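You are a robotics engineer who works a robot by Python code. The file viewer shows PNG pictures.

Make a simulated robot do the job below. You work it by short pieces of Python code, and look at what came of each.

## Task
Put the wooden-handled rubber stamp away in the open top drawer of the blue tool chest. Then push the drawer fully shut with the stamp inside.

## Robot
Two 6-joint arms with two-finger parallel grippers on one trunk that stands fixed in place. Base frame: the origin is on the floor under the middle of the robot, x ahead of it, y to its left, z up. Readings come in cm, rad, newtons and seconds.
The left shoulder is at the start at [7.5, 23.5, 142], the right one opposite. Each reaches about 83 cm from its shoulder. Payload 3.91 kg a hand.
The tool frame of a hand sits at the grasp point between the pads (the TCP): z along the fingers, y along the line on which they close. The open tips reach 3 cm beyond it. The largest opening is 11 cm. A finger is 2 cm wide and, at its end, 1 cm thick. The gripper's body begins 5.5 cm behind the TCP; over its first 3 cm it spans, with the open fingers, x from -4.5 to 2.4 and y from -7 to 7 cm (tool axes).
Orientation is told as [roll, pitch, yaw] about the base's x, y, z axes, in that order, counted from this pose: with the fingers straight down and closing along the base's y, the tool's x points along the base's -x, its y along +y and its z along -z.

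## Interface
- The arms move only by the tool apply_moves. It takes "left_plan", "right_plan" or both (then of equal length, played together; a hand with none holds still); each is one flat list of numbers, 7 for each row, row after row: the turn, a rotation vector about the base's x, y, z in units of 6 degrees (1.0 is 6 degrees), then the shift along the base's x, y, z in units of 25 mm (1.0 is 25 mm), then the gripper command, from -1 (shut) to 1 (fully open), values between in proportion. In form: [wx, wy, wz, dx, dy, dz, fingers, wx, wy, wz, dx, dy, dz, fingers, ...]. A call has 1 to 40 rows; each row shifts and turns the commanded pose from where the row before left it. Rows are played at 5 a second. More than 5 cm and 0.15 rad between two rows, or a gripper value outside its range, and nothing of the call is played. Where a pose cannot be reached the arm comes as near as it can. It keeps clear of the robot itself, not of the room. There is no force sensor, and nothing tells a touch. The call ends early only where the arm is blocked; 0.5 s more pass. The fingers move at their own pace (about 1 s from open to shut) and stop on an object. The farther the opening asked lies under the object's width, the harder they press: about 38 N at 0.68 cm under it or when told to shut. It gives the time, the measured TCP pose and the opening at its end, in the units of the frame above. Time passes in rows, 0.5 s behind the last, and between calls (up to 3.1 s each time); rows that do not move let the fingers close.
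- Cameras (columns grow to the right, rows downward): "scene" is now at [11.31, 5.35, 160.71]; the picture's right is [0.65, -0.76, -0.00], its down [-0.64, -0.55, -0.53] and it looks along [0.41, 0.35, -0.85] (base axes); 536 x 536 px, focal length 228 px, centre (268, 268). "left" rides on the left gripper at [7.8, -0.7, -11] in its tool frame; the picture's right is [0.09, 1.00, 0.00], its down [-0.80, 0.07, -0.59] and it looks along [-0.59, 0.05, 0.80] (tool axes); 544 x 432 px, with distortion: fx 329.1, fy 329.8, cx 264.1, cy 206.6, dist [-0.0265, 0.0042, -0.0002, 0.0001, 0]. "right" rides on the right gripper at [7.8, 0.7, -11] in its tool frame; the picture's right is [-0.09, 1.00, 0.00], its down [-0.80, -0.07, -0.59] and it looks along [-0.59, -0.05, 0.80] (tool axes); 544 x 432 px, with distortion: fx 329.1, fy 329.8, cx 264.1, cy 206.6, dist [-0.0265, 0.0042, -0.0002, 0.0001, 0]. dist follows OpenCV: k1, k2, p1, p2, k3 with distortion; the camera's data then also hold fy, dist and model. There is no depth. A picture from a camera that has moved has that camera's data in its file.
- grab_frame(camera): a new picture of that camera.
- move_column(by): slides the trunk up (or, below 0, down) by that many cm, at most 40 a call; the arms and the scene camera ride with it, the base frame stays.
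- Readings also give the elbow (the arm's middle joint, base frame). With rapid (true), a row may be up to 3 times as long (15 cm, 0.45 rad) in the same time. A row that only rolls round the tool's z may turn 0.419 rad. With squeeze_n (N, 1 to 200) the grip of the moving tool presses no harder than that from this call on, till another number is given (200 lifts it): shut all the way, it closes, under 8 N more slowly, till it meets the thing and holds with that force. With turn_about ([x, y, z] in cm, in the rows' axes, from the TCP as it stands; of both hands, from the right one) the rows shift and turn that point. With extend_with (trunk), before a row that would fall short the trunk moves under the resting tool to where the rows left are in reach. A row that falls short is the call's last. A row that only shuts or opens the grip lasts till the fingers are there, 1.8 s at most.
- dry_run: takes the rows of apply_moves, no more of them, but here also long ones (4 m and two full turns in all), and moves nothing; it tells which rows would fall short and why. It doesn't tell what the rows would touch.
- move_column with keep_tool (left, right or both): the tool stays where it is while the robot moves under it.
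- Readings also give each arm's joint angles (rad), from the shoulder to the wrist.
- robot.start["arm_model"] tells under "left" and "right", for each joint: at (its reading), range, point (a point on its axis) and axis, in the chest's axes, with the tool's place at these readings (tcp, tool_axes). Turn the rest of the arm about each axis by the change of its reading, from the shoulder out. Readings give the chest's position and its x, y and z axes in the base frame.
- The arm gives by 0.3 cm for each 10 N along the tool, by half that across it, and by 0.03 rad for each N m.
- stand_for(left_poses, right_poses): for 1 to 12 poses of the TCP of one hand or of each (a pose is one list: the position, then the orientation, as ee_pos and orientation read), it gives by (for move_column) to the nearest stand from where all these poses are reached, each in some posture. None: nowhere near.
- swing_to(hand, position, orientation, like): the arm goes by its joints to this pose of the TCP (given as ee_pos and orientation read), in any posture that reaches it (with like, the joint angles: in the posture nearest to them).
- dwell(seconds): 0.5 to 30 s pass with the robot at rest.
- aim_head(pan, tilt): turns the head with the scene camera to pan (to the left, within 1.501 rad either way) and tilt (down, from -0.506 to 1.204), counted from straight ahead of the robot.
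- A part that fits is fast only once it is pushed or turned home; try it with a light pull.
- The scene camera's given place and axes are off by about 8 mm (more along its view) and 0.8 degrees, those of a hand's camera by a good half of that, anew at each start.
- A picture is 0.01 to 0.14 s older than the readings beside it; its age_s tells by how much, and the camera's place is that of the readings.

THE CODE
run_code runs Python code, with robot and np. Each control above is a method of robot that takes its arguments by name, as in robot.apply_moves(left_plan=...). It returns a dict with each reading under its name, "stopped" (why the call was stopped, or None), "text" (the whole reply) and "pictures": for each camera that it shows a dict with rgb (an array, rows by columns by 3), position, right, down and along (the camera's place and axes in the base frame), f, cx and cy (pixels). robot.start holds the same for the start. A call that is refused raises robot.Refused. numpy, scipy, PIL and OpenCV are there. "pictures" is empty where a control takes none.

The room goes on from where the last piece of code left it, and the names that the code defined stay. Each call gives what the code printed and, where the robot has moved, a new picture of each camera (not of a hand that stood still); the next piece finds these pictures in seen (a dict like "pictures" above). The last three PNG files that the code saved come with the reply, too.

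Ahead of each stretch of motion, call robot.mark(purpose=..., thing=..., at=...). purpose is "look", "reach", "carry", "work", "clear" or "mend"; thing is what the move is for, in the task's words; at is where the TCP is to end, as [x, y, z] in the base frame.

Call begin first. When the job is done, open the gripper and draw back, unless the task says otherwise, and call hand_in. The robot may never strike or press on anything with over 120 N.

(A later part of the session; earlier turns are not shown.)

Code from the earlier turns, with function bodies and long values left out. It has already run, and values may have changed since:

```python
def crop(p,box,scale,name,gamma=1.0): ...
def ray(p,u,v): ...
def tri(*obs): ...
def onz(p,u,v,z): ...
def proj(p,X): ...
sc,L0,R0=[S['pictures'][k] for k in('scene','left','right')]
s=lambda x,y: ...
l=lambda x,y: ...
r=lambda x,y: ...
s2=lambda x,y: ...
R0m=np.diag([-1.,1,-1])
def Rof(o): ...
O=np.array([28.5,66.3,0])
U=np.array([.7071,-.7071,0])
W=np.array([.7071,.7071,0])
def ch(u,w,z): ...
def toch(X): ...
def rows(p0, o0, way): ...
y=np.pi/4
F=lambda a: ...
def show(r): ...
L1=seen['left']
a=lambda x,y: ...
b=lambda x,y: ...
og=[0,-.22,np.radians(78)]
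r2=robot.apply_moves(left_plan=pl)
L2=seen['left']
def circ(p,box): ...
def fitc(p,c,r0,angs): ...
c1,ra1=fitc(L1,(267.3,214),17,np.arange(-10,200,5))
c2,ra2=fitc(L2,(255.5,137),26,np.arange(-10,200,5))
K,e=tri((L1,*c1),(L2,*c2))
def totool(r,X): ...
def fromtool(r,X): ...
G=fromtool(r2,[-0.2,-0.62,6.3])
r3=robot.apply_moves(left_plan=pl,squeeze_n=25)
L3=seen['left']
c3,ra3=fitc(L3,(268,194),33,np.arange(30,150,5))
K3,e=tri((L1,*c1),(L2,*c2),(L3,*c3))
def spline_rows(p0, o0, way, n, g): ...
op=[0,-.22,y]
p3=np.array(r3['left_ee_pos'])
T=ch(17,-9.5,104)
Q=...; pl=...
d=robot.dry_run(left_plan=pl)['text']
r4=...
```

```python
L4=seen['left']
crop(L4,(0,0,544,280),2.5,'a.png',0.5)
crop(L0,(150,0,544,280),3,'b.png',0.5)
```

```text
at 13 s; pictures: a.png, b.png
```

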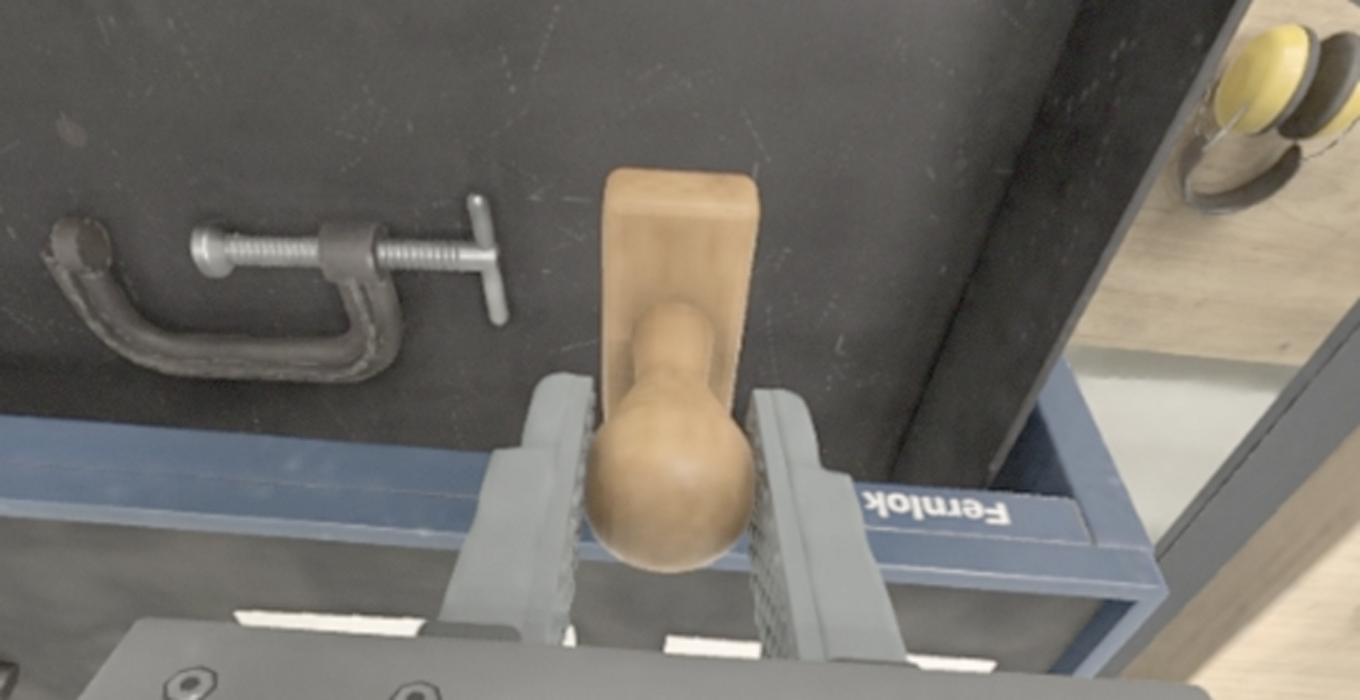

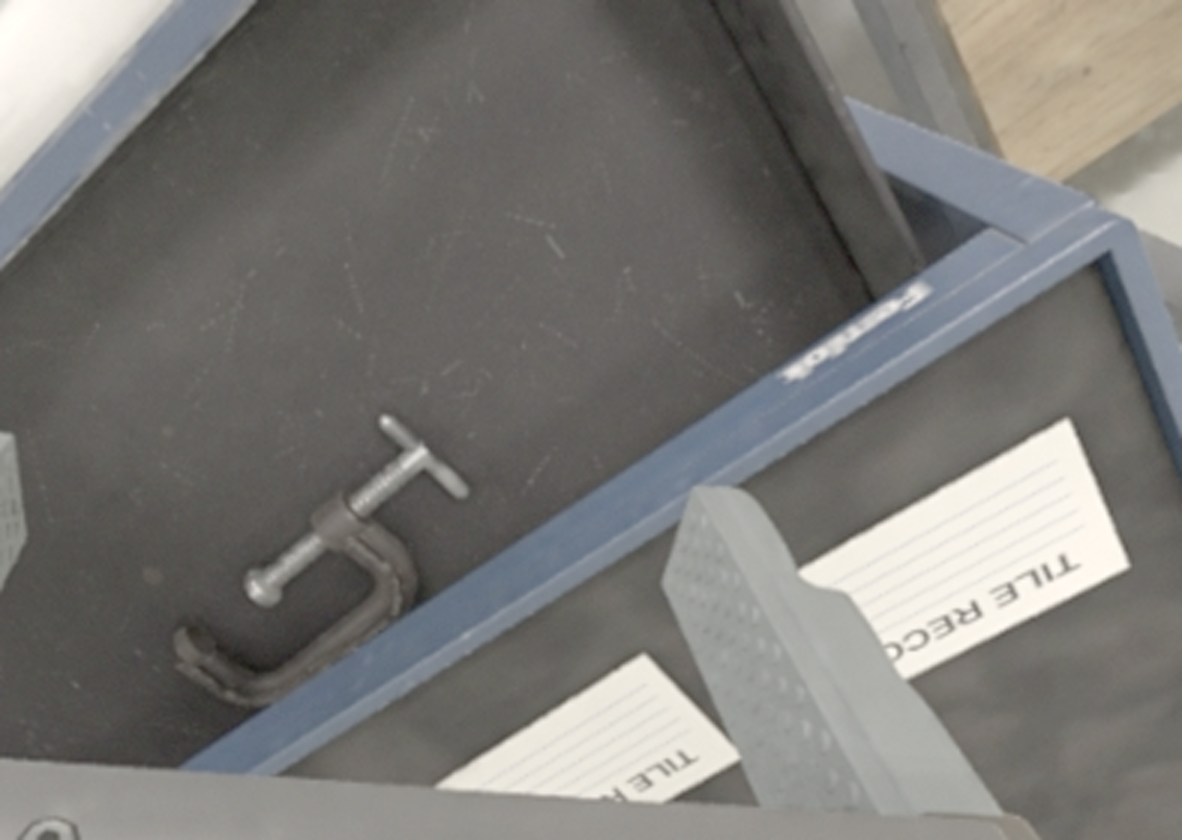

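```python
A=lambda x,y:(L4,x/2.5-.5,y/2.5-.5)
B=lambda x,y:(L0,150+x/3-.5,y/3-.5)
for nm,(p,q) in dict(T1=((477,200),(386,421)),T2=((499,319),(463,492)),ball=((212,252),(262,587)),stain=((71,132),(153,577)),Lmark=((840,347),(741,300)),railcorner=((1077,499),(990,229)),railtop=((1095,545),(1027,243)),corner=((1168,592),(1130,220)),rimin=((1135,602),(1110,251))).items():
    X,e=tri(A(*p),B(*q));print(nm,X,toch(X),e)
# plane sweep on the liner's scratches
from scipy.ndimage import gaussian_filter,map_coordinates
def hp(p):
    g=p['rgb'].astype(float).mean(2);return np.clip(gaussian_filter(g,0.8)-gaussian_filter(g,3),-6,6)
def projN(p,X):
    X=X-p['position'];x=X@p['right']/(X@p['along']);y_=X@p['down']/(X@p['along'])
    k=p['dist'];r2=x*x+y_*y_;s_=1+k[0]*r2+k[1]*r2*r2
    return p['cx']+p['f']*x*s_,p['cy']+p['fy']*y_*s_
h0,h4=hp(L0),hp(L4)
for box in[(130,5,235,65),(310,10,380,150),(20,5,130,70)]:
    uu,vv=np.meshgrid(np.arange(box[0],box[2]),np.arange(box[1],box[3]))
    D=np.array([ray(L4,u_,v_)[1] for u_,v_ in zip(uu.ravel(),vv.ravel())]);best=[]
    for z in np.arange(77,87,.1):
        X=L4['position']+D*((z-L4['position'][2])/D[:,2])[:,None];u0,v0=projN(L0,X)
        bb=max((np.corrcoef(map_coordinates(h0,[v0+dv,u0+du],order=1),h4[vv.ravel(),uu.ravel()])[0,1],du,dv) for du in(-1,0,1) for dv in(-1,0,1))
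        best.append((round(bb[0],2),round(z,1),bb[1],bb[2]))
    print(sorted(best)[::-1][:6])
```

```text
T1 [43.28 47.16 83.22] [23.98 -3.08 83.22] [0.17, 0.17]
T2 [46.83 51.44 83.07] [23.47  2.45 83.07] [0.16, 0.16]
ball [53.61 41.67 82.95] [35.17  0.34 82.95] [0.13, 0.13]
stain [55.7  35.3  79.76] [41.15 -2.69 79.76] [0.11, 0.11]
Lmark [36.25 62.35 82.66] [ 8.27  2.69 82.66] [0.18, 0.18]
railcorner [29.98 65.01 93.55] [ 1.96  0.13 93.55] [0.23, 0.23]
railtop [29.95 65.13 95.47] [ 1.85  0.2  95.47] [0.16, 0.16]
corner [28.67 66.73 97.05] [-0.18  0.42 97.05] [0.18, 0.18]
rimin [29.62 66.64 97.04] [ 0.55  1.03 97.04] [0.13, 0.13]
[(np.float64(0.43), np.float64(81.5), -1, 1), (np.float64(0.43), np.float64(81.4), -1, 1), (np.float64(0.43), np.float64(81.3), -1, 1), (np.float64(0.42), np.float64(81.6), -1, 1), (np.float64(0.42), np.float64(81.2), -1, 1), (np.float64(0.42), np.float64(81.1), -1, 1)]
[(np.float64(0.36), np.float64(83.3), 1, 1), (np.float64(0.35), np.float64(83.4), 1, 1), (np.float64(0.35), np.float64(83.2), 1, 1), (np.float64(0.35), np.float64(82.9), 0, 1), (np.float64(0.35), np.float64(82.8), 0, 1), (np.float64(0.34), np.float64(83.5), 1, 1)]
[(np.float64(0.6), np.float64(81.0), -1, 1), (np.float64(0.6), np.float64(80.9), -1, 1), (np.float64(0.6), np.float64(80.8), -1, 1), (np.float64(0.59), np.float64(81.2), -1, 1), (np.float64(0.59), np.float64(81.1), -1, 1), (np.float64(0.59), np.float64(80.7), -1, 1)]
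at 13 s; pictures: none, as the robot has not moved
```

```python
T=ch(16.5,-9,91.5)
pl=rows(r4['left_ee_pos'],r4['left_orientation'],[(T,op,-1,7)])
robot.mark(purpose='carry',thing='wooden-handled rubber stamp',at=F(ch(16.5,-9,88)))
r5=robot.apply_moves(left_plan=pl);show(r5)
```

```text
stopped None
t 14.8
left_ee_pos [33.78, 48.4, 91.32]
left_orientation [0.001, -0.222, 0.784]
left_grip_width 3.01
left_joint angles [-0.246, 0.667, 0.0, 1.737, 0.485, -1.309, 0.857]
left_elbow [1.98, 44.86, 114.98]
chest position [0.6, 0.38, 141.89]
at 15 s; pictures: scene, left
```

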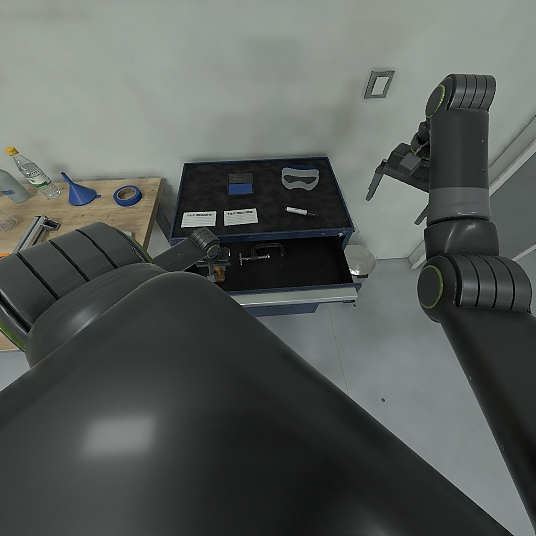

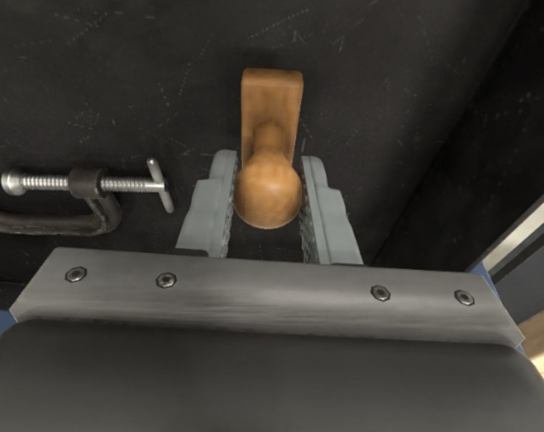

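```python
L5=seen['left'];h5=hp(L5)
def sweep(Pa,ha,Pb,hb,box,zs,rng=(-1,0,1)):
    uu,vv=np.meshgrid(np.arange(box[0],box[2]),np.arange(box[1],box[3]))
    D=np.array([ray(Pa,u_,v_)[1] for u_,v_ in zip(uu.ravel(),vv.ravel())]);best=[]
    for z in zs:
        X=Pa['position']+D*((z-Pa['position'][2])/D[:,2])[:,None];u0,v0=projN(Pb,X)
        bb=max((float(np.corrcoef(map_coordinates(hb,[v0+dv,u0+du],order=1),ha[vv.ravel(),uu.ravel()])[0,1]),du,dv) for du in rng for dv in rng)
        best.append((round(bb[0],2),round(float(z),1),bb[1],bb[2]))
    return sorted(best)[::-1][:4]
for box in[(10,5,230,140),(320,5,450,140),(60,10,200,130)]:
    print(sweep(L5,h5,L4,h4,box,np.arange(79,84,.1)))
    print(' L0',sweep(L5,h5,L0,h0,box,np.arange(79,84,.1),(-2,-1,0,1,2)))
print('T1',tri(A(477,200),(L5,152,162)),'T2',tri(A(499,319),(L5,169,209)),'ball',tri(A(212,252),(L5,13,182)))
# same method on the chest top for reference
h2,h3,h1=hp(L2),hp(L3),hp(L1)
print('top',sweep(L3,h3,L2,h2,(370,5,520,140),np.arange(94,99,.1)),sweep(L3,h3,L1,h1,(370,5,520,140),np.arange(94,99,.1),(-2,-1,0,1,2)))
crop(L5,(0,0,544,280),2.5,'a.png',0.5)
```

```text
[(0.4, 81.6, 1, 1), (0.39, 81.7, 1, 1), (0.39, 81.5, 1, 1), (0.37, 81.8, 1, 1)]
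 L0 [(0.45, 81.5, 0, 2), (0.44, 81.6, 0, 2), (0.44, 81.4, 0, 2), (0.42, 81.2, 0, 1)]
[(0.47, 81.5, 1, 1), (0.46, 81.4, 1, 1), (0.45, 81.6, 1, 1), (0.45, 81.2, 1, 0)]
 L0 [(0.29, 81.9, 1, 2), (0.28, 82.2, 2, 2), (0.28, 82.0, 1, 2), (0.28, 81.6, 0, 2)]
[(0.47, 81.6, 1, 1), (0.46, 81.7, 1, 1), (0.46, 81.5, 1, 1), (0.43, 81.8, 1, 1)]
 L0 [(0.46, 81.5, 0, 2), (0.45, 81.4, 0, 2), (0.44, 81.6, 0, 2), (0.43, 81.3, 0, 2)]
T1 (array([43.03, 47.15, 83.38]), [0.04, 0.04]) T2 (array([46.97, 51.55, 82.66]), [0.12, 0.12]) ball (array([53.26, 41.65, 83.22]), [0.12, 0.12])
top [(0.81, 94.8, 1, -1), (0.8, 94.9, 1, -1), (0.8, 94.7, 1, -1), (0.78, 94.6, 1, -1)] [(0.52, 95.6, -1, 0), (0.51, 96.0, 1, -1), (0.5, 95.7, -1, 0), (0.49, 95.5, -2, 0)]
at 15 s; pictures: a.png
```

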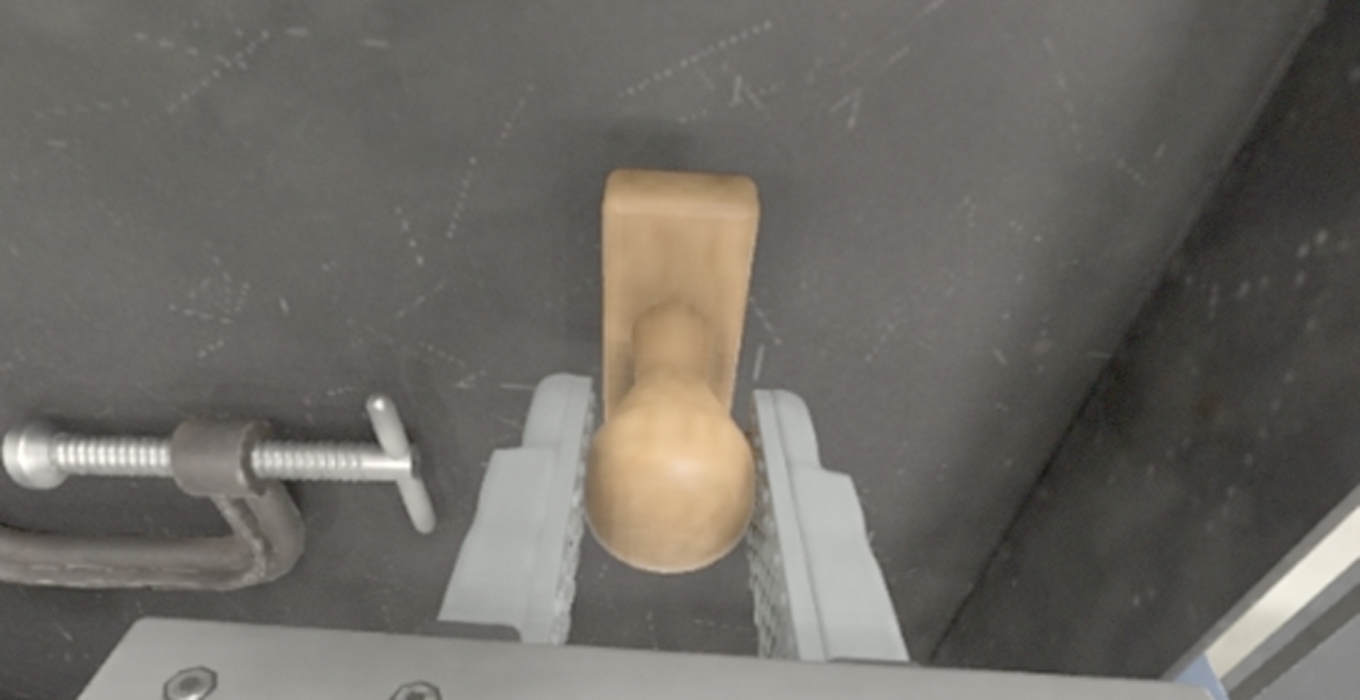

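```python
T=np.array(r5['left_ee_pos']);T[2]=88.25
pl=rows(r5['left_ee_pos'],r5['left_orientation'],[(T,r5['left_orientation'],-1,5)])
robot.mark(purpose='carry',thing='wooden-handled rubber stamp',at=F(T))
r6=robot.apply_moves(left_plan=pl);show(r6)
L6=r6['pictures'].get('left') or robot.grab_frame(camera='left')['pictures']['left']
im=np.hstack([L5['rgb'][40:250,200:340],L6['rgb'][40:250,200:340]])
crop(im,(0,0,280,210),4.5,'a.png',0.55)
```

```text
stopped None
t 16.2
left_ee_pos [33.72, 48.25, 88.78]
left_orientation [0.0, -0.224, 0.783]
left_grip_width 3.01
left_joint angles [-0.23, 0.613, 0.0, 1.648, 0.445, -1.251, 0.81]
left_elbow [2.13, 43.6, 113.65]
chest position [0.51, 0.39, 141.83]
at 16 s; pictures: scene, left, a.png
```

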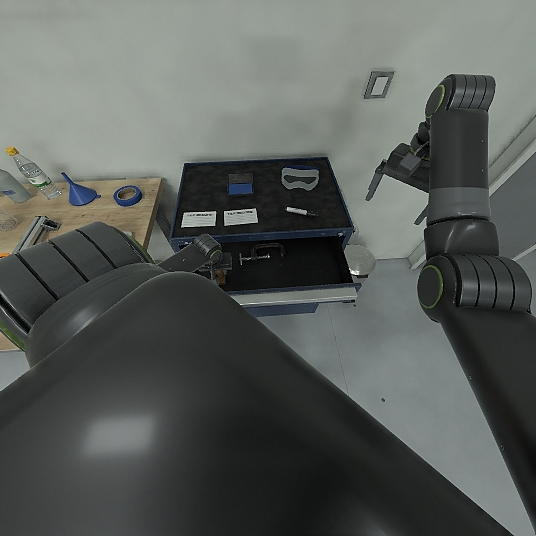

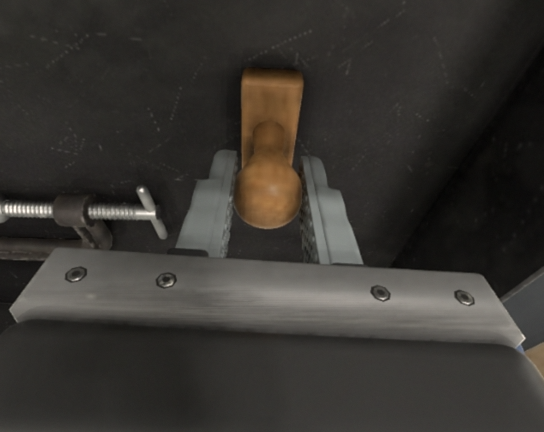

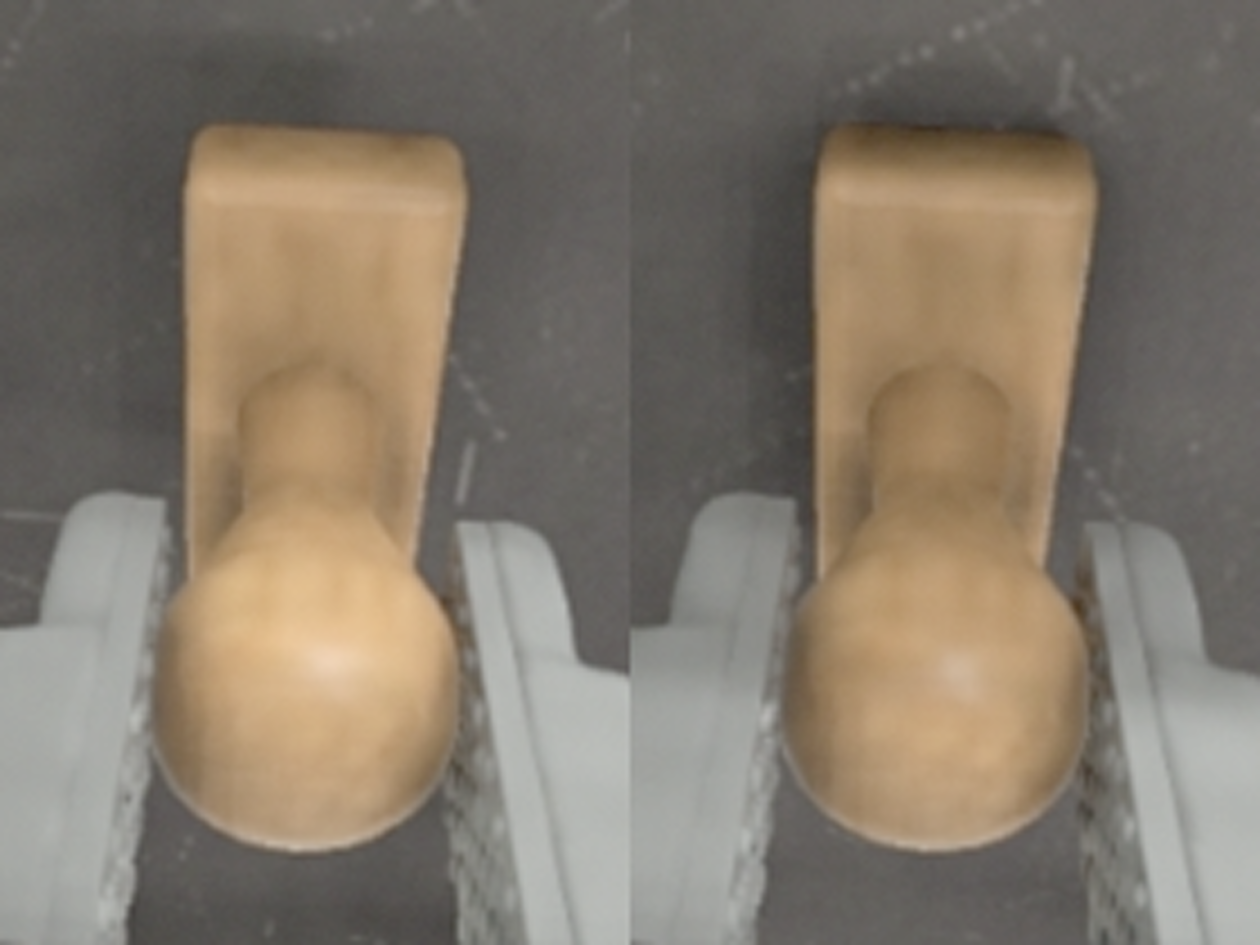

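```python
crop(sc,(290,270,370,320),14,'a.png',0.7)
crop(L0,(0,0,260,260),4,'b.png',0.8)
crop(R0,(180,0,300,60),8,'c.png',0.7)
for p in(sc,L0,R0): print(toch(p['position']))
```

```text
[ 30.94 -55.25 160.71]
[ 12.71 -19.72 126.68]
[ 57.44 -21.98 136.21]
at 16 s; pictures: a.png, b.png, c.png
```

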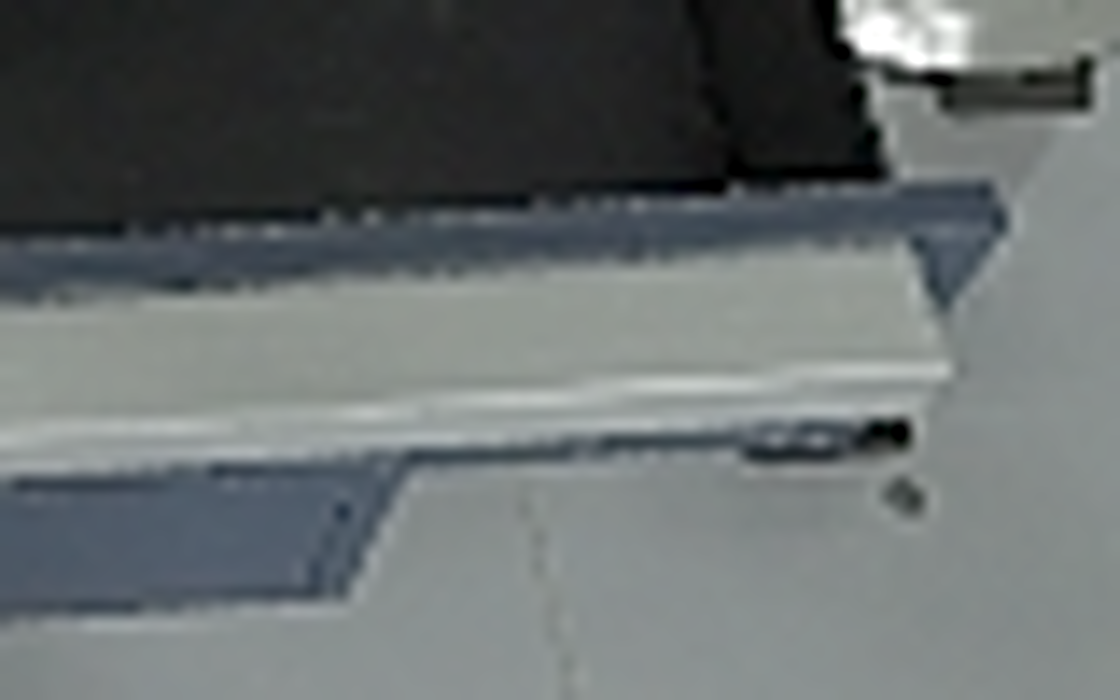

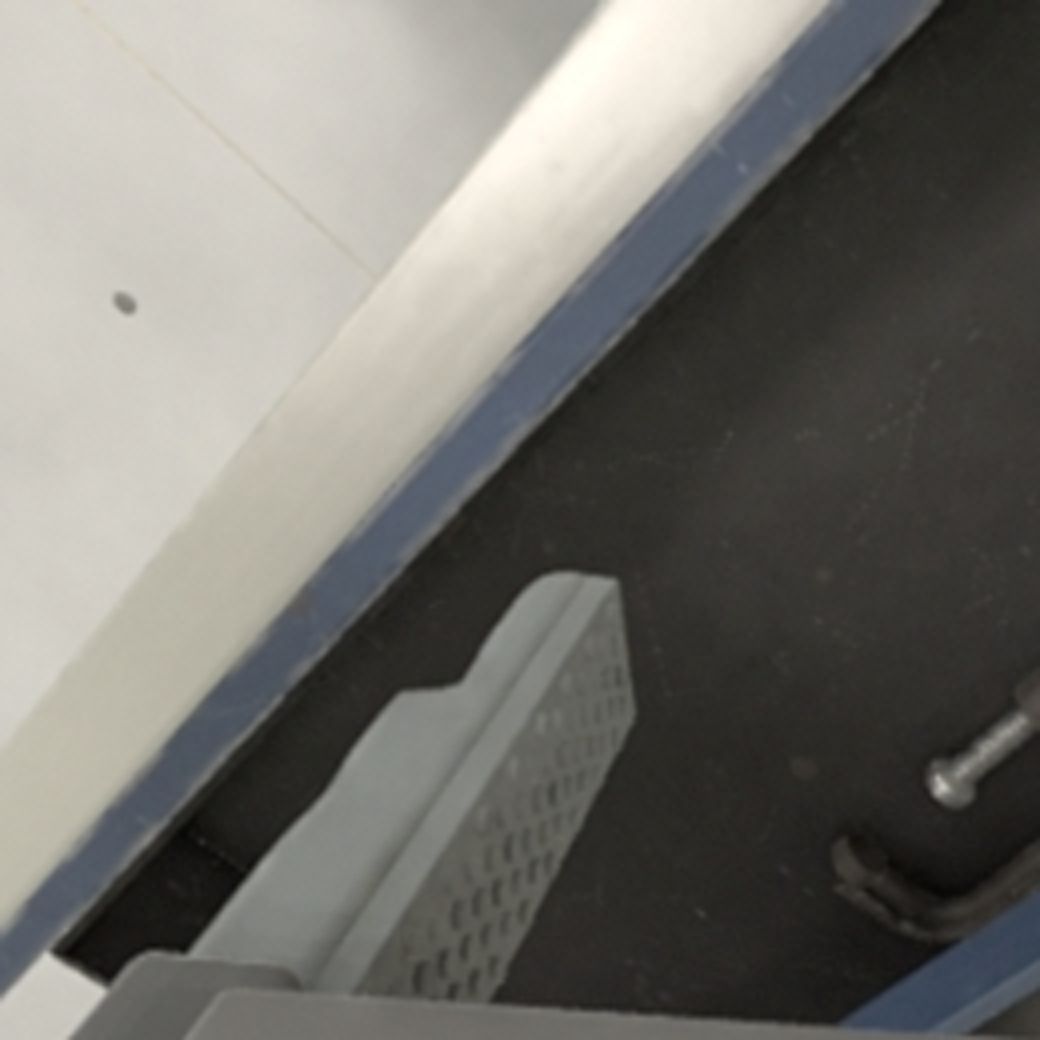

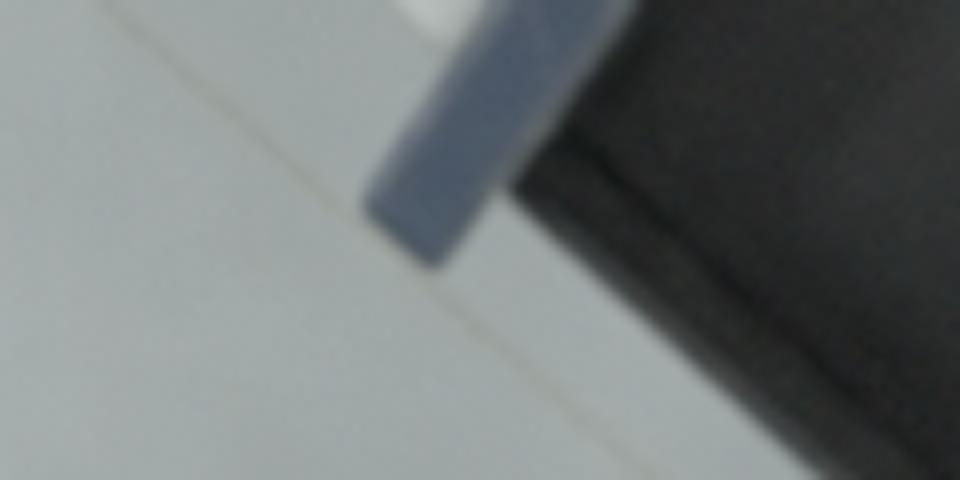

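```python
s3=lambda x,y:(sc,290+x/14-.5,270+y/14-.5)
l4=lambda x,y:(L0,x/4-.5,y/4-.5)
def linept(obs,q1,q2):
    # point on ray obs that lies in the plane of picture line q1-q2
    o,d=ray(*obs);o1,d1=ray(*q1);_,d2=ray(*q2);n=np.cross(d1,d2)
    return o+d*((o1-o)@n)/(d@n)
print('front inner top',toch(linept(s3(0,238),l4(940,0),l4(50,950))),toch(linept(s3(880,185),l4(940,0),l4(50,950))))
print('handle root',toch(linept(s3(0,305),l4(830,0),l4(0,925))),toch(linept(s3(900,240),l4(830,0),l4(0,925))))
print('handle outer top',toch(linept(s3(0,440),l4(607,0),l4(0,750))),toch(linept(s3(948,372),l4(607,0),l4(0,750))))
print('handle outer bottom',toch(linept(s3(0,482),l4(607,0),l4(0,750))),toch(linept(s3(920,415),l4(607,0),l4(0,750))))
for q in[(607,0),(380,275),(0,750),(830,0),(0,925),(940,0),(50,950)]: print(q,toch(onz(*l4(*q),92.5)))
print('rail lines')
for q in[(0,415),(480,450),(1077,499)]: print(toch(onz(*A(*q),93.5)))
for q in[(0,498),(460,532),(1168,592)]: print(toch(onz(*A(*q),97.05)))
```

```text
front inner top [ 41.19 -19.39  90.86] [ 63.64 -19.18  89.98]
handle root [ 40.98 -21.12  90.68] [ 63.5  -20.97  90.43]
handle outer top [ 40.56 -24.56  90.43] [ 63.83 -24.42  90.06]
handle outer bottom [ 40.67 -24.82  88.52] [ 63.68 -24.69  88.16]
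(607, 0) [ 21.91 -24.42  92.5 ]
(380, 275) [ 30.86 -24.37  92.5 ]
(0, 750) [ 52.38 -24.17  92.5 ]
(830, 0) [ 18.12 -21.19  92.5 ]
(0, 925) [ 59.69 -20.91  92.5 ]
(940, 0) [ 16.26 -19.62  92.5 ]
(50, 950) [ 59.46 -19.23  92.5 ]
rail lines
[37.8   0.11 93.5 ]
[ 2.22e+01 -5.00e-02  9.35e+01]
[ 1.82e+00 -4.00e-02  9.35e+01]
[ 3.582e+01 -1.000e-02  9.705e+01]
[ 2.220e+01 -8.000e-02  9.705e+01]
[-0.24  0.24 97.05]
at 16 s; pictures: none, as the robot has not moved
```

```python
p6=np.array(r6['left_ee_pos'])
opush=[0,-.3,y]
T=ch(22,-28.5,98.5)
pl,Q=spline_rows(p6,r6['left_orientation'],[(p6+[-.3,-.3,5],op),(ch(17.3,-12,99),op),(ch(19.5,-20,100),[0,-.26,y]),(T,opush)],13,[0.1,0.1,0.1,-1,-1])
print(np.array([toch(q[:3]) for q in Q]));print(np.array(pl).reshape(-1,7)[:,6])
full=[0,0,0,0,0,0,0.1]+pl
d=robot.dry_run(left_plan=full)['text'];print(d)
if d.startswith('every'):
    robot.mark(purpose='clear',thing='wooden-handled rubber stamp',at=F(T))
    r7=robot.apply_moves(left_plan=full);show(r7)
```

```text
[[ 16.45  -9.07  88.78]
 [ 16.45  -9.1   89.89]
 [ 16.45  -9.22  91.52]
 [ 16.45  -9.46  93.53]
 [ 16.63 -10.09  96.09]
 [ 17.1  -11.42  98.56]
 [ 17.69 -13.31  99.36]
 [ 18.45 -16.13  99.79]
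 [ 19.26 -19.15  99.99]
 [ 19.99 -21.72  99.93]
 [ 20.66 -24.01  99.65]
 [ 21.24 -25.97  99.24]
 [ 21.7  -27.49  98.82]
 [ 22.   -28.5   98.5 ]]
[ 0.1         0.1         0.1         0.1         0.1        -0.13713146
 -0.51506407 -0.88640483 -1.         -1.         -1.         -1.
 -1.        ]
every row is in reach
stopped None
t 20.1
left_ee_pos [23.93, 30.86, 98.04]
left_orientation [-0.001, -0.303, 0.784]
left_grip_width 0.0
left_joint angles [-0.543, 0.049, 0.0, 2.353, -0.115, -1.587, 0.674]
left_elbow [-8.86, 24.34, 111.2]
chest position [0.27, 0.2, 141.88]
at 20 s; pictures: scene, left
```

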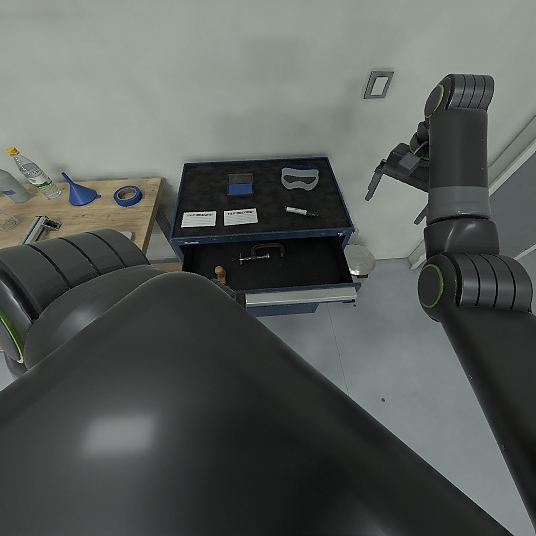

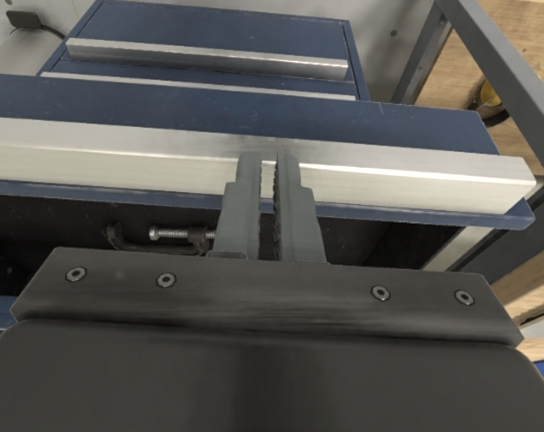

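```python
L7=seen['left'];sc7=seen['scene']
crop(L7,(272,60,544,260),4.5,'a.png',0.9)
crop(sc7,(170,220,300,320),8,'b.png',0.6)
print(toch(L7['position']))
```

```text
[ 22.37 -39.17 106.19]
at 20 s; pictures: a.png, b.png
```

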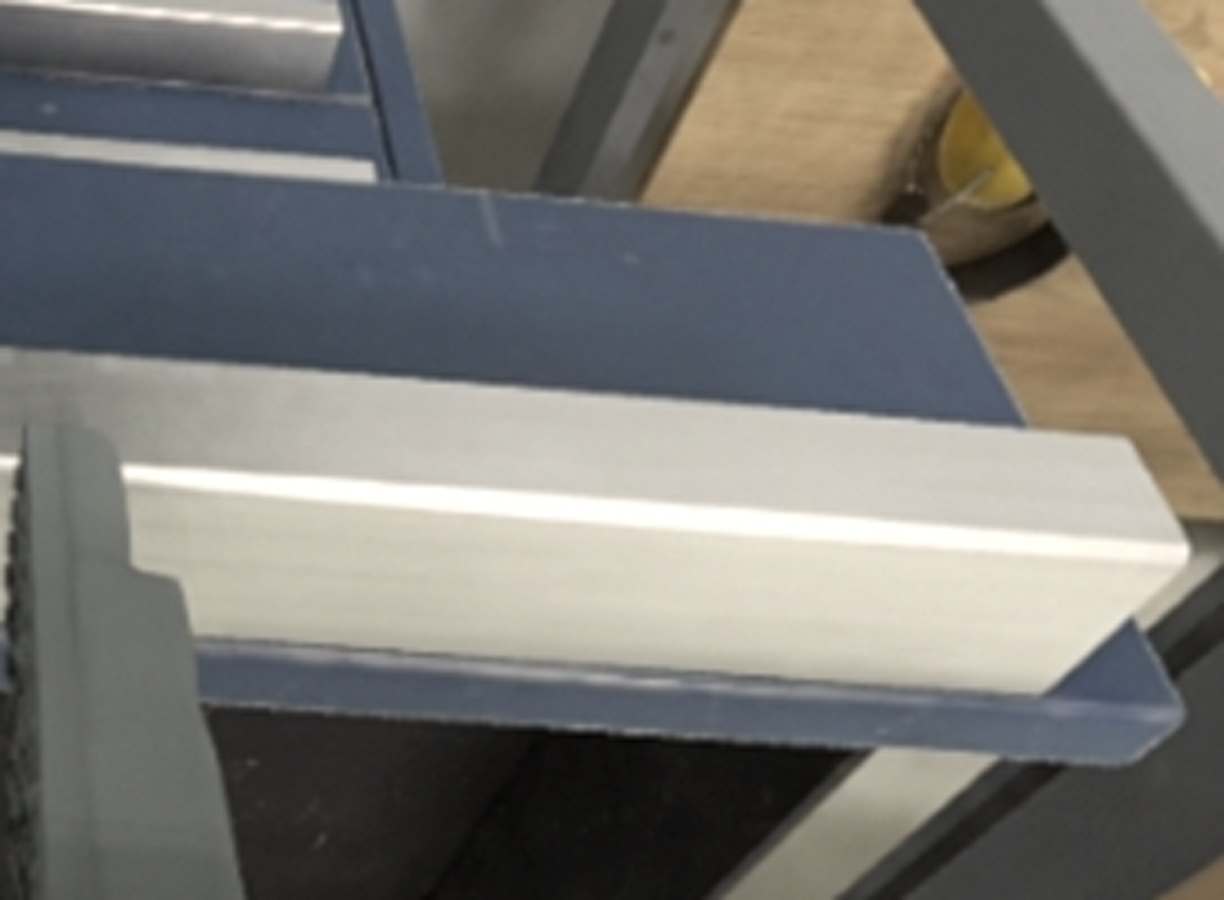

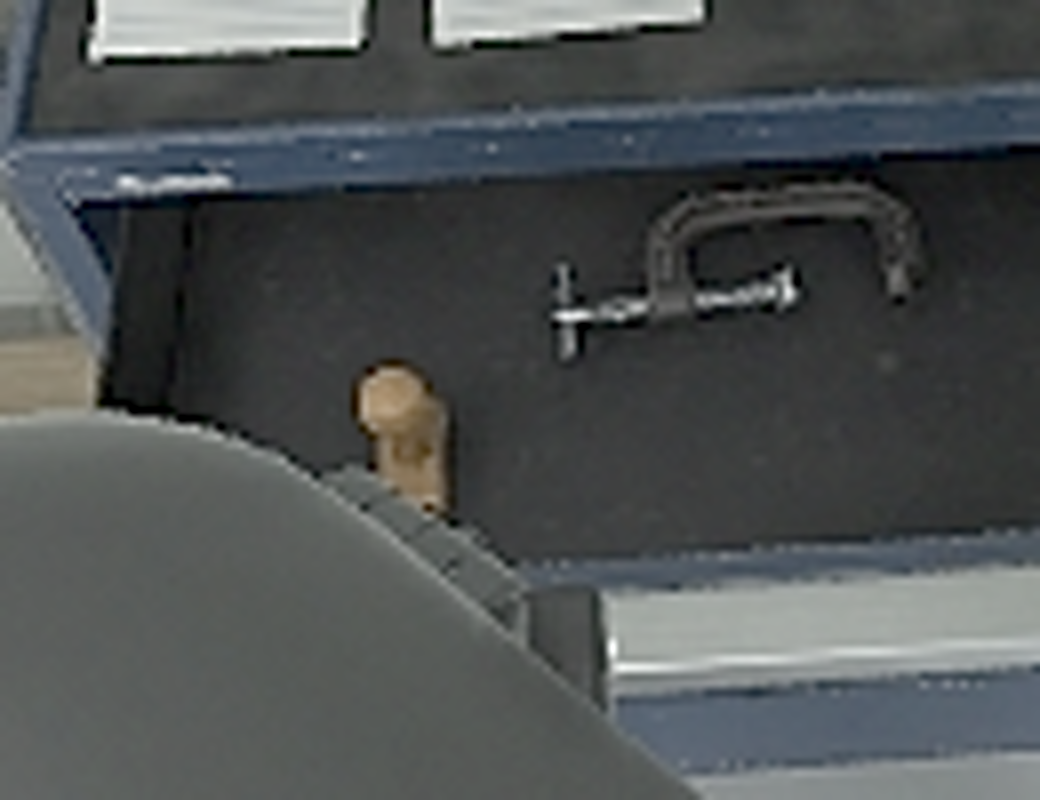

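```python
c7=lambda x,y:(L7,272+x/4.5-.5,60+y/4.5-.5)
print('handle top edge',[toch(linept(c7(*q),l4(607,0),l4(0,750))) for q in[(130,475),(1188,552)]])
print('handle bottom edge',[toch(linept(c7(*q),l4(607,0),l4(0,750))) for q in[(0,348),(1128,437)]])
print('front outer top',[toch(linept(c7(*q),l4(830,0),l4(0,925))) for q in[(200,655),(1183,713)]])
print('front inner top',[toch(linept(c7(*q),l4(940,0),l4(50,950))) for q in[(205,705),(1130,765)]])
print('front bottom',[toch(linept(c7(*q),l4(830,0),l4(0,925))) for q in[(0,155),(922,230)]])
for pit in(-.3,-.4,-.5):
  for u in (20,22,25):
    o_=[0,pit,y]
    pl=rows(r7['left_ee_pos'],r7['left_orientation'],[(ch(u,-28,93),o_,-1,4),(ch(u,-5,93),o_,-1,14),(ch(u,-14,100),o_,1,4)])
    print(pit,u,robot.dry_run(left_plan=pl)['text'][:150])
```

```text
handle top edge [array([ 19.28, -24.5 ,  92.07]), array([  3.86, -24.63,  92.04])]
handle bottom edge [array([ 21.13, -24.77,  90.04]), array([  4.07, -24.9 ,  90.03])]
front outer top [array([ 17.64, -21.2 ,  92.57]), array([  1.51, -21.32,  92.41])]
front inner top [array([ 17.21, -19.61,  92.38]), array([  1.24, -19.75,  92.4 ])]
front bottom [array([ 20.94, -21.69,  81.02]), array([  1.97, -21.83,  80.85])]
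-0.3 20 every row is in reach
-0.3 22 every row is in reach
-0.3 25 every row is in reach
-0.4 20 every row is in reach
-0.4 22 every row is in reach
-0.4 25 every row is in reach
-0.5 20 every row is in reach
-0.5 22 every row is in reach
-0.5 25 left hand would fall short: row 3, 4 (row 3: the arm would meet the robot's body; short by 0.3 cm and 0.017 rad; another posture of the arm reaches th
at 20 s; pictures: scene
```

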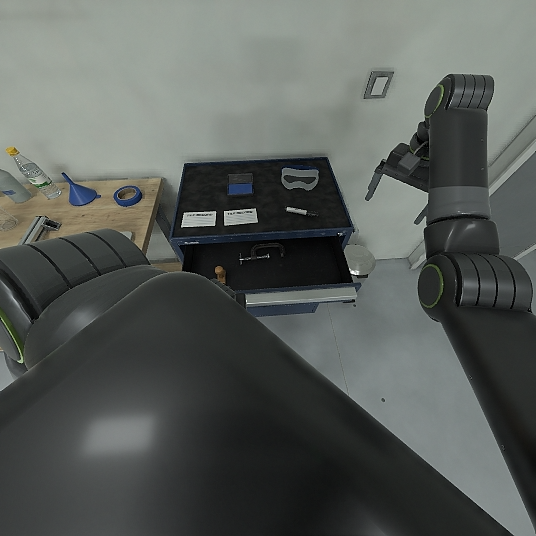

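```python
opush=[0,-.35,y]
P1=ch(22,-27.4,93.2);P2=ch(22,-7.4,93.2)
pl1,Q=spline_rows(r7['left_ee_pos'],r7['left_orientation'],[(ch(22,-28.2,94.5),opush),(P1,opush)],5,-1)
robot.mark(purpose='reach',thing='top drawer of the blue tool chest',at=F(P1))
r8=robot.apply_moves(left_plan=pl1);show(r8);print(toch(r8['left_ee_pos']))
if not r8['stopped'] and r8['left_ee_pos'][2]<93.6:
    pl2,Q=spline_rows(r8['left_ee_pos'],r8['left_orientation'],[(P2,opush)],18,-1)
    robot.mark(purpose='work',thing='top drawer of the blue tool chest',at=F(ch(22,-5,93.2)))
    r9=robot.apply_moves(left_plan=pl2);show(r9);print(toch(r9['left_ee_pos']))
```

```text
stopped None
t 21.6
left_ee_pos [24.82, 31.2, 93.39]
left_orientation [0.003, -0.342, 0.788]
left_grip_width 0.0
left_joint angles [-0.546, 0.019, 0.0, 2.183, -0.166, -1.386, 0.684]
left_elbow [-8.84, 23.18, 110.91]
chest position [0.29, 0.25, 141.88]
[ 22.22 -27.42  93.39]
stopped None
t 25.6
left_ee_pos [38.72, 45.46, 93.14]
left_orientation [-0.002, -0.348, 0.79]
left_grip_width 0.0
left_joint angles [-0.154, 0.548, 0.0, 1.78, 0.278, -1.37, 0.883]
left_elbow [4.29, 41.65, 112.16]
chest position [0.56, 0.26, 141.75]
[21.96 -7.51 93.14]
at 26 s; pictures: scene, left
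```

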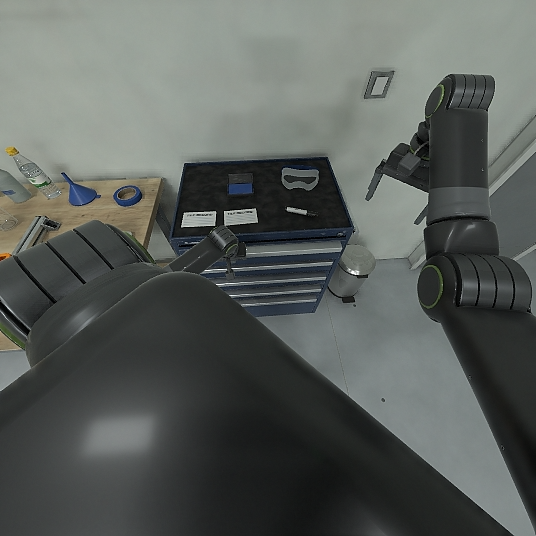

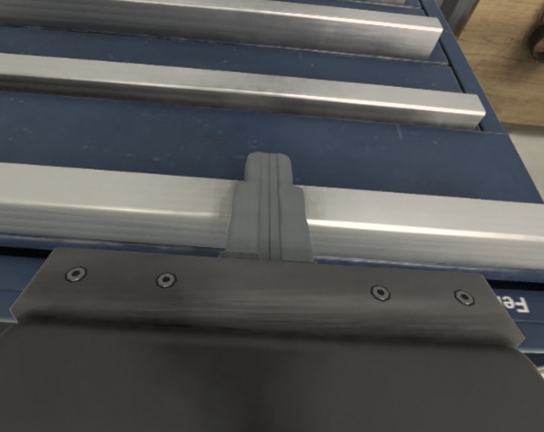

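```python
L9=seen['left'];sc9=seen['scene']
crop(L9,(344,0,544,340),3.5,'a.png',0.7)
crop(sc9,(280,215,370,300),11,'b.png',0.7)
crop(L9,(0,130,200,340),4.5,'c.png',0.7)
def onw(p,u,v,w):
    o,d=ray(p,u,v);return toch(o+d*(w-(o-O)@W)/(d@W))
for q in[(20,207),(400,231),(540,240)]: print('handle edge',toch(onz(L9,*q,92.06)))
print(toch(L9['position']))
```

```text
handle edge [34.24 -3.5  92.06]
handle edge [14.16 -3.94 92.06]
handle edge [ 6.14 -4.07 92.06]
[ 22.47 -18.68 100.96]
at 26 s; pictures: a.png, b.png, c.png
```

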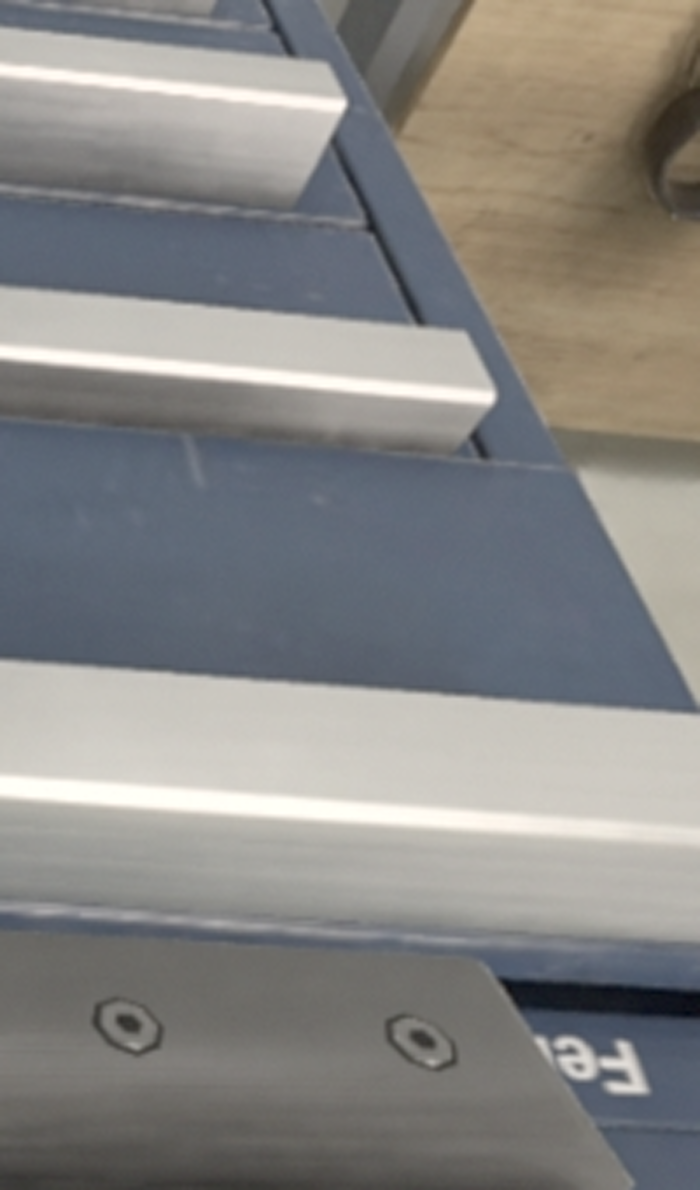

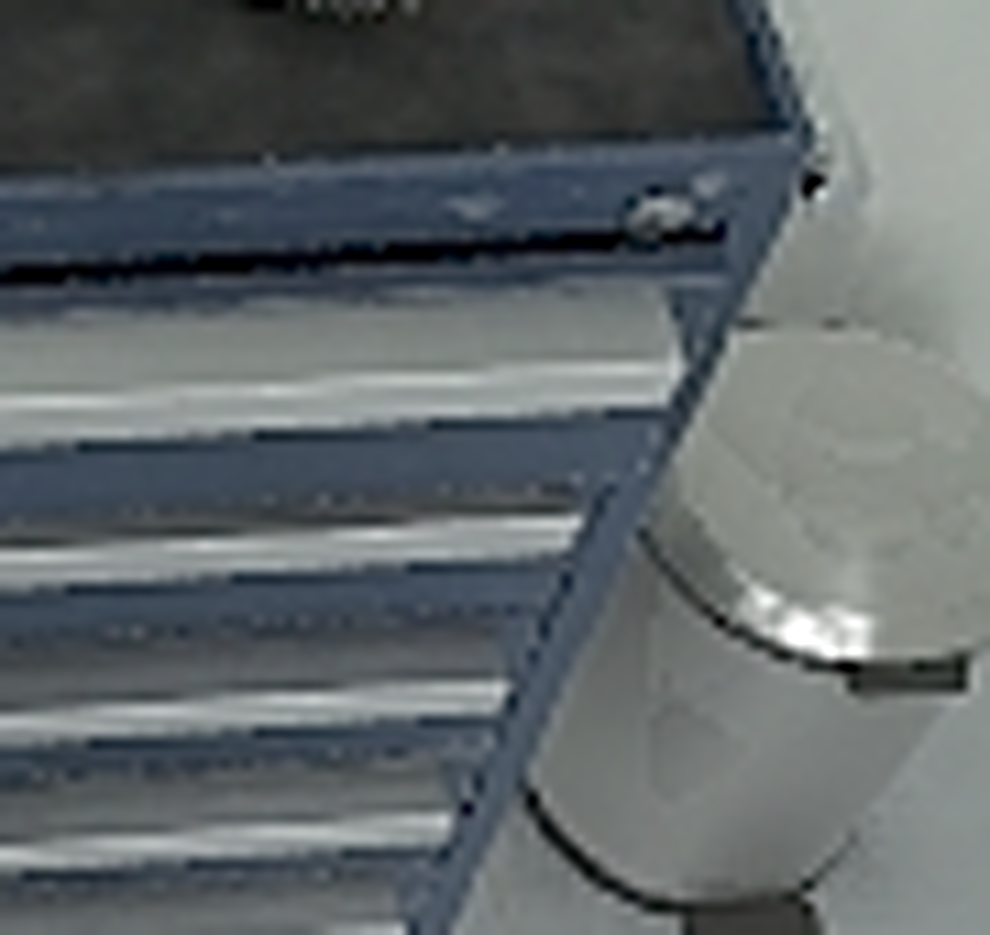

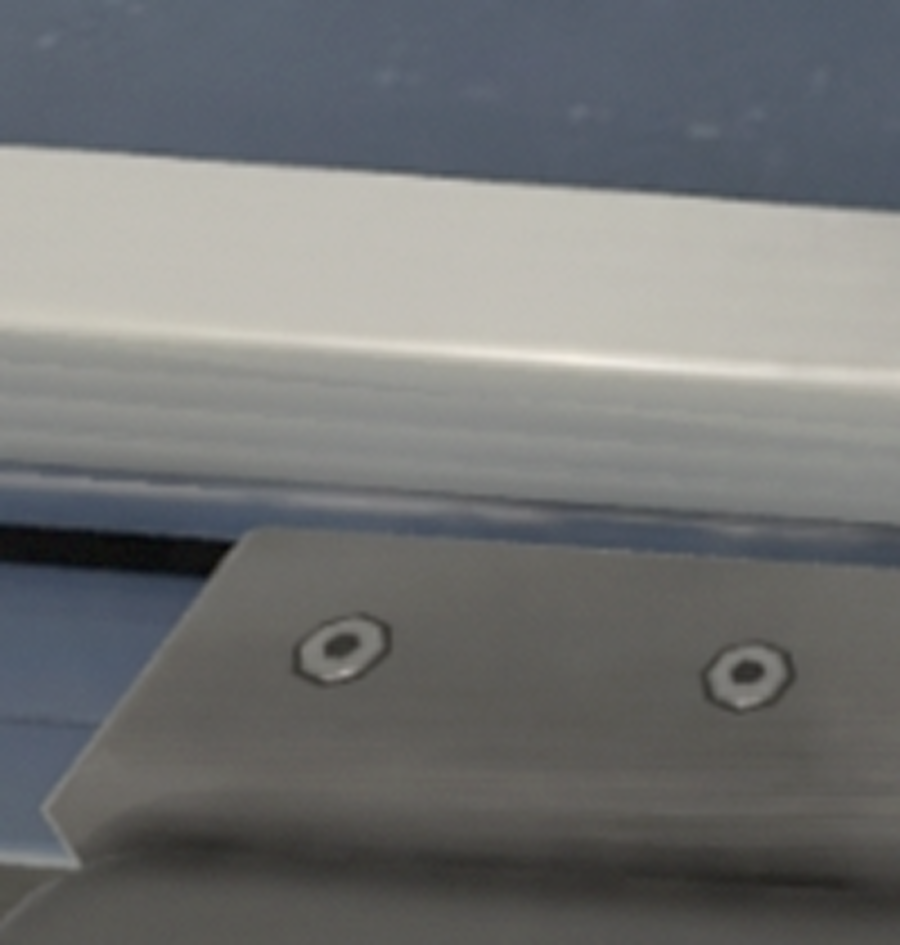

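```python
c9=lambda x,y:(L9,344+x/3.5-.5,y/3.5-.5)
def onu(p,u,v,uu):
    o,d=ray(p,u,v);return toch(o+d*(uu-(o-O)@U)/(d@U))
for uu in (1.6,2,2.4):
    print(uu,'top drawer edge',onu(*c9(572,467),uu),onu(*c9(698,703),uu),'2nd drawer edge',onu(*c9(367,232),uu),onu(*c9(412,321),uu),onu(*c9(478,454),uu))
    print('   before',onu(*c7(922,230),uu),onu(*c7(1183,713),uu))
print('scratch',toch(tri(c9(200,485),c7(498,243))[0]))
for w_ in (-3,-2.5,-2,-1.5,-1): print(w_,onw(*c9(200,485),w_),onw(*c9(320,500),w_),onw(*c9(572,467),w_))
for w_ in (-22,-21.5,-21): print(w_,onw(*c7(498,243),w_),onw(*c7(630,258),w_),onw(*c7(922,230),w_))
```

```text
1.6 top drawer edge [ 1.6  -1.5  80.47] [ 1.6  -1.55 87.24] 2nd drawer edge [ 1.6   0.81 67.68] [ 1.6   0.72 72.17] [ 1.6   0.63 77.78]
   before [  1.6  -21.51  80.39] [  1.6  -21.4   92.47]
2 top drawer edge [ 2.   -1.83 80.86] [ 2.   -1.88 87.5 ] 2nd drawer edge [ 2.    0.44 68.31] [ 2.    0.35 72.73] [ 2.    0.26 78.23]
   before [  2.   -21.85  80.89] [  2.   -21.74  92.74]
2.4 top drawer edge [ 2.4  -2.16 81.25] [ 2.4  -2.2  87.76] 2nd drawer edge [2.400e+00 6.000e-02 6.895e+01] [ 2.400e+00 -2.000e-02  7.328e+01] [ 2.4  -0.11 78.67]
   before [  2.4  -22.19  81.39] [  2.4  -22.08  93.  ]
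scratch [ 46.61 -65.89 147.93]
-3 [12.05 -3.   83.9 ] [ 9.56 -3.   84.  ] [ 3.42 -3.   82.25]
-2.5 [11.72 -2.5  83.36] [ 9.15 -2.5  83.46] [ 2.81 -2.5  81.65]
-2 [11.39 -2.   82.81] [ 8.74 -2.   82.92] [ 2.2  -2.   81.06]
-1.5 [11.06 -1.5  82.27] [ 8.33 -1.5  82.38] [ 1.6  -1.5  80.46]
-1 [10.73 -1.   81.72] [ 7.92 -1.   81.84] [ 0.99 -1.   79.86]
-22 [ 11.37 -22.    82.83] [  8.78 -22.    82.92] [  2.18 -22.    81.11]
-21.5 [ 11.05 -21.5   82.15] [  8.38 -21.5   82.24] [  1.59 -21.5   80.38]
-21 [ 10.73 -21.    81.47] [  7.99 -21.    81.56] [  1.   -21.    79.65]
at 26 s; pictures: none, as the robot has not moved
```

```python
P3=np.array(r9['left_ee_pos'])+2.65*W
pl=rows(r9['left_ee_pos'],r9['left_orientation'],[(P3,r9['left_orientation'],-1,6)])
robot.mark(purpose='work',thing='top drawer of the blue tool chest',at=F(P3))
r10=robot.apply_moves(left_plan=pl);show(r10);print(toch(r10['left_ee_pos']),toch(P3))
L10=r10['pictures'].get('left') or robot.grab_frame(camera='left')['pictures']['left']
crop(L10,(344,0,544,340),3.5,'a.png',0.7)
```

```text
stopped None
t 27.1
left_ee_pos [40.18, 46.96, 93.27]
left_orientation [-0.004, -0.347, 0.792]
left_grip_width 0.0
left_joint angles [-0.105, 0.581, 0.0, 1.705, 0.321, -1.347, 0.866]
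left_elbow [6.23, 42.69, 112.37]
chest position [0.26, 0.07, 141.92]
[21.93 -5.42 93.27] [21.96 -4.86 93.14]
at 27 s; pictures: scene, left, a.png
```

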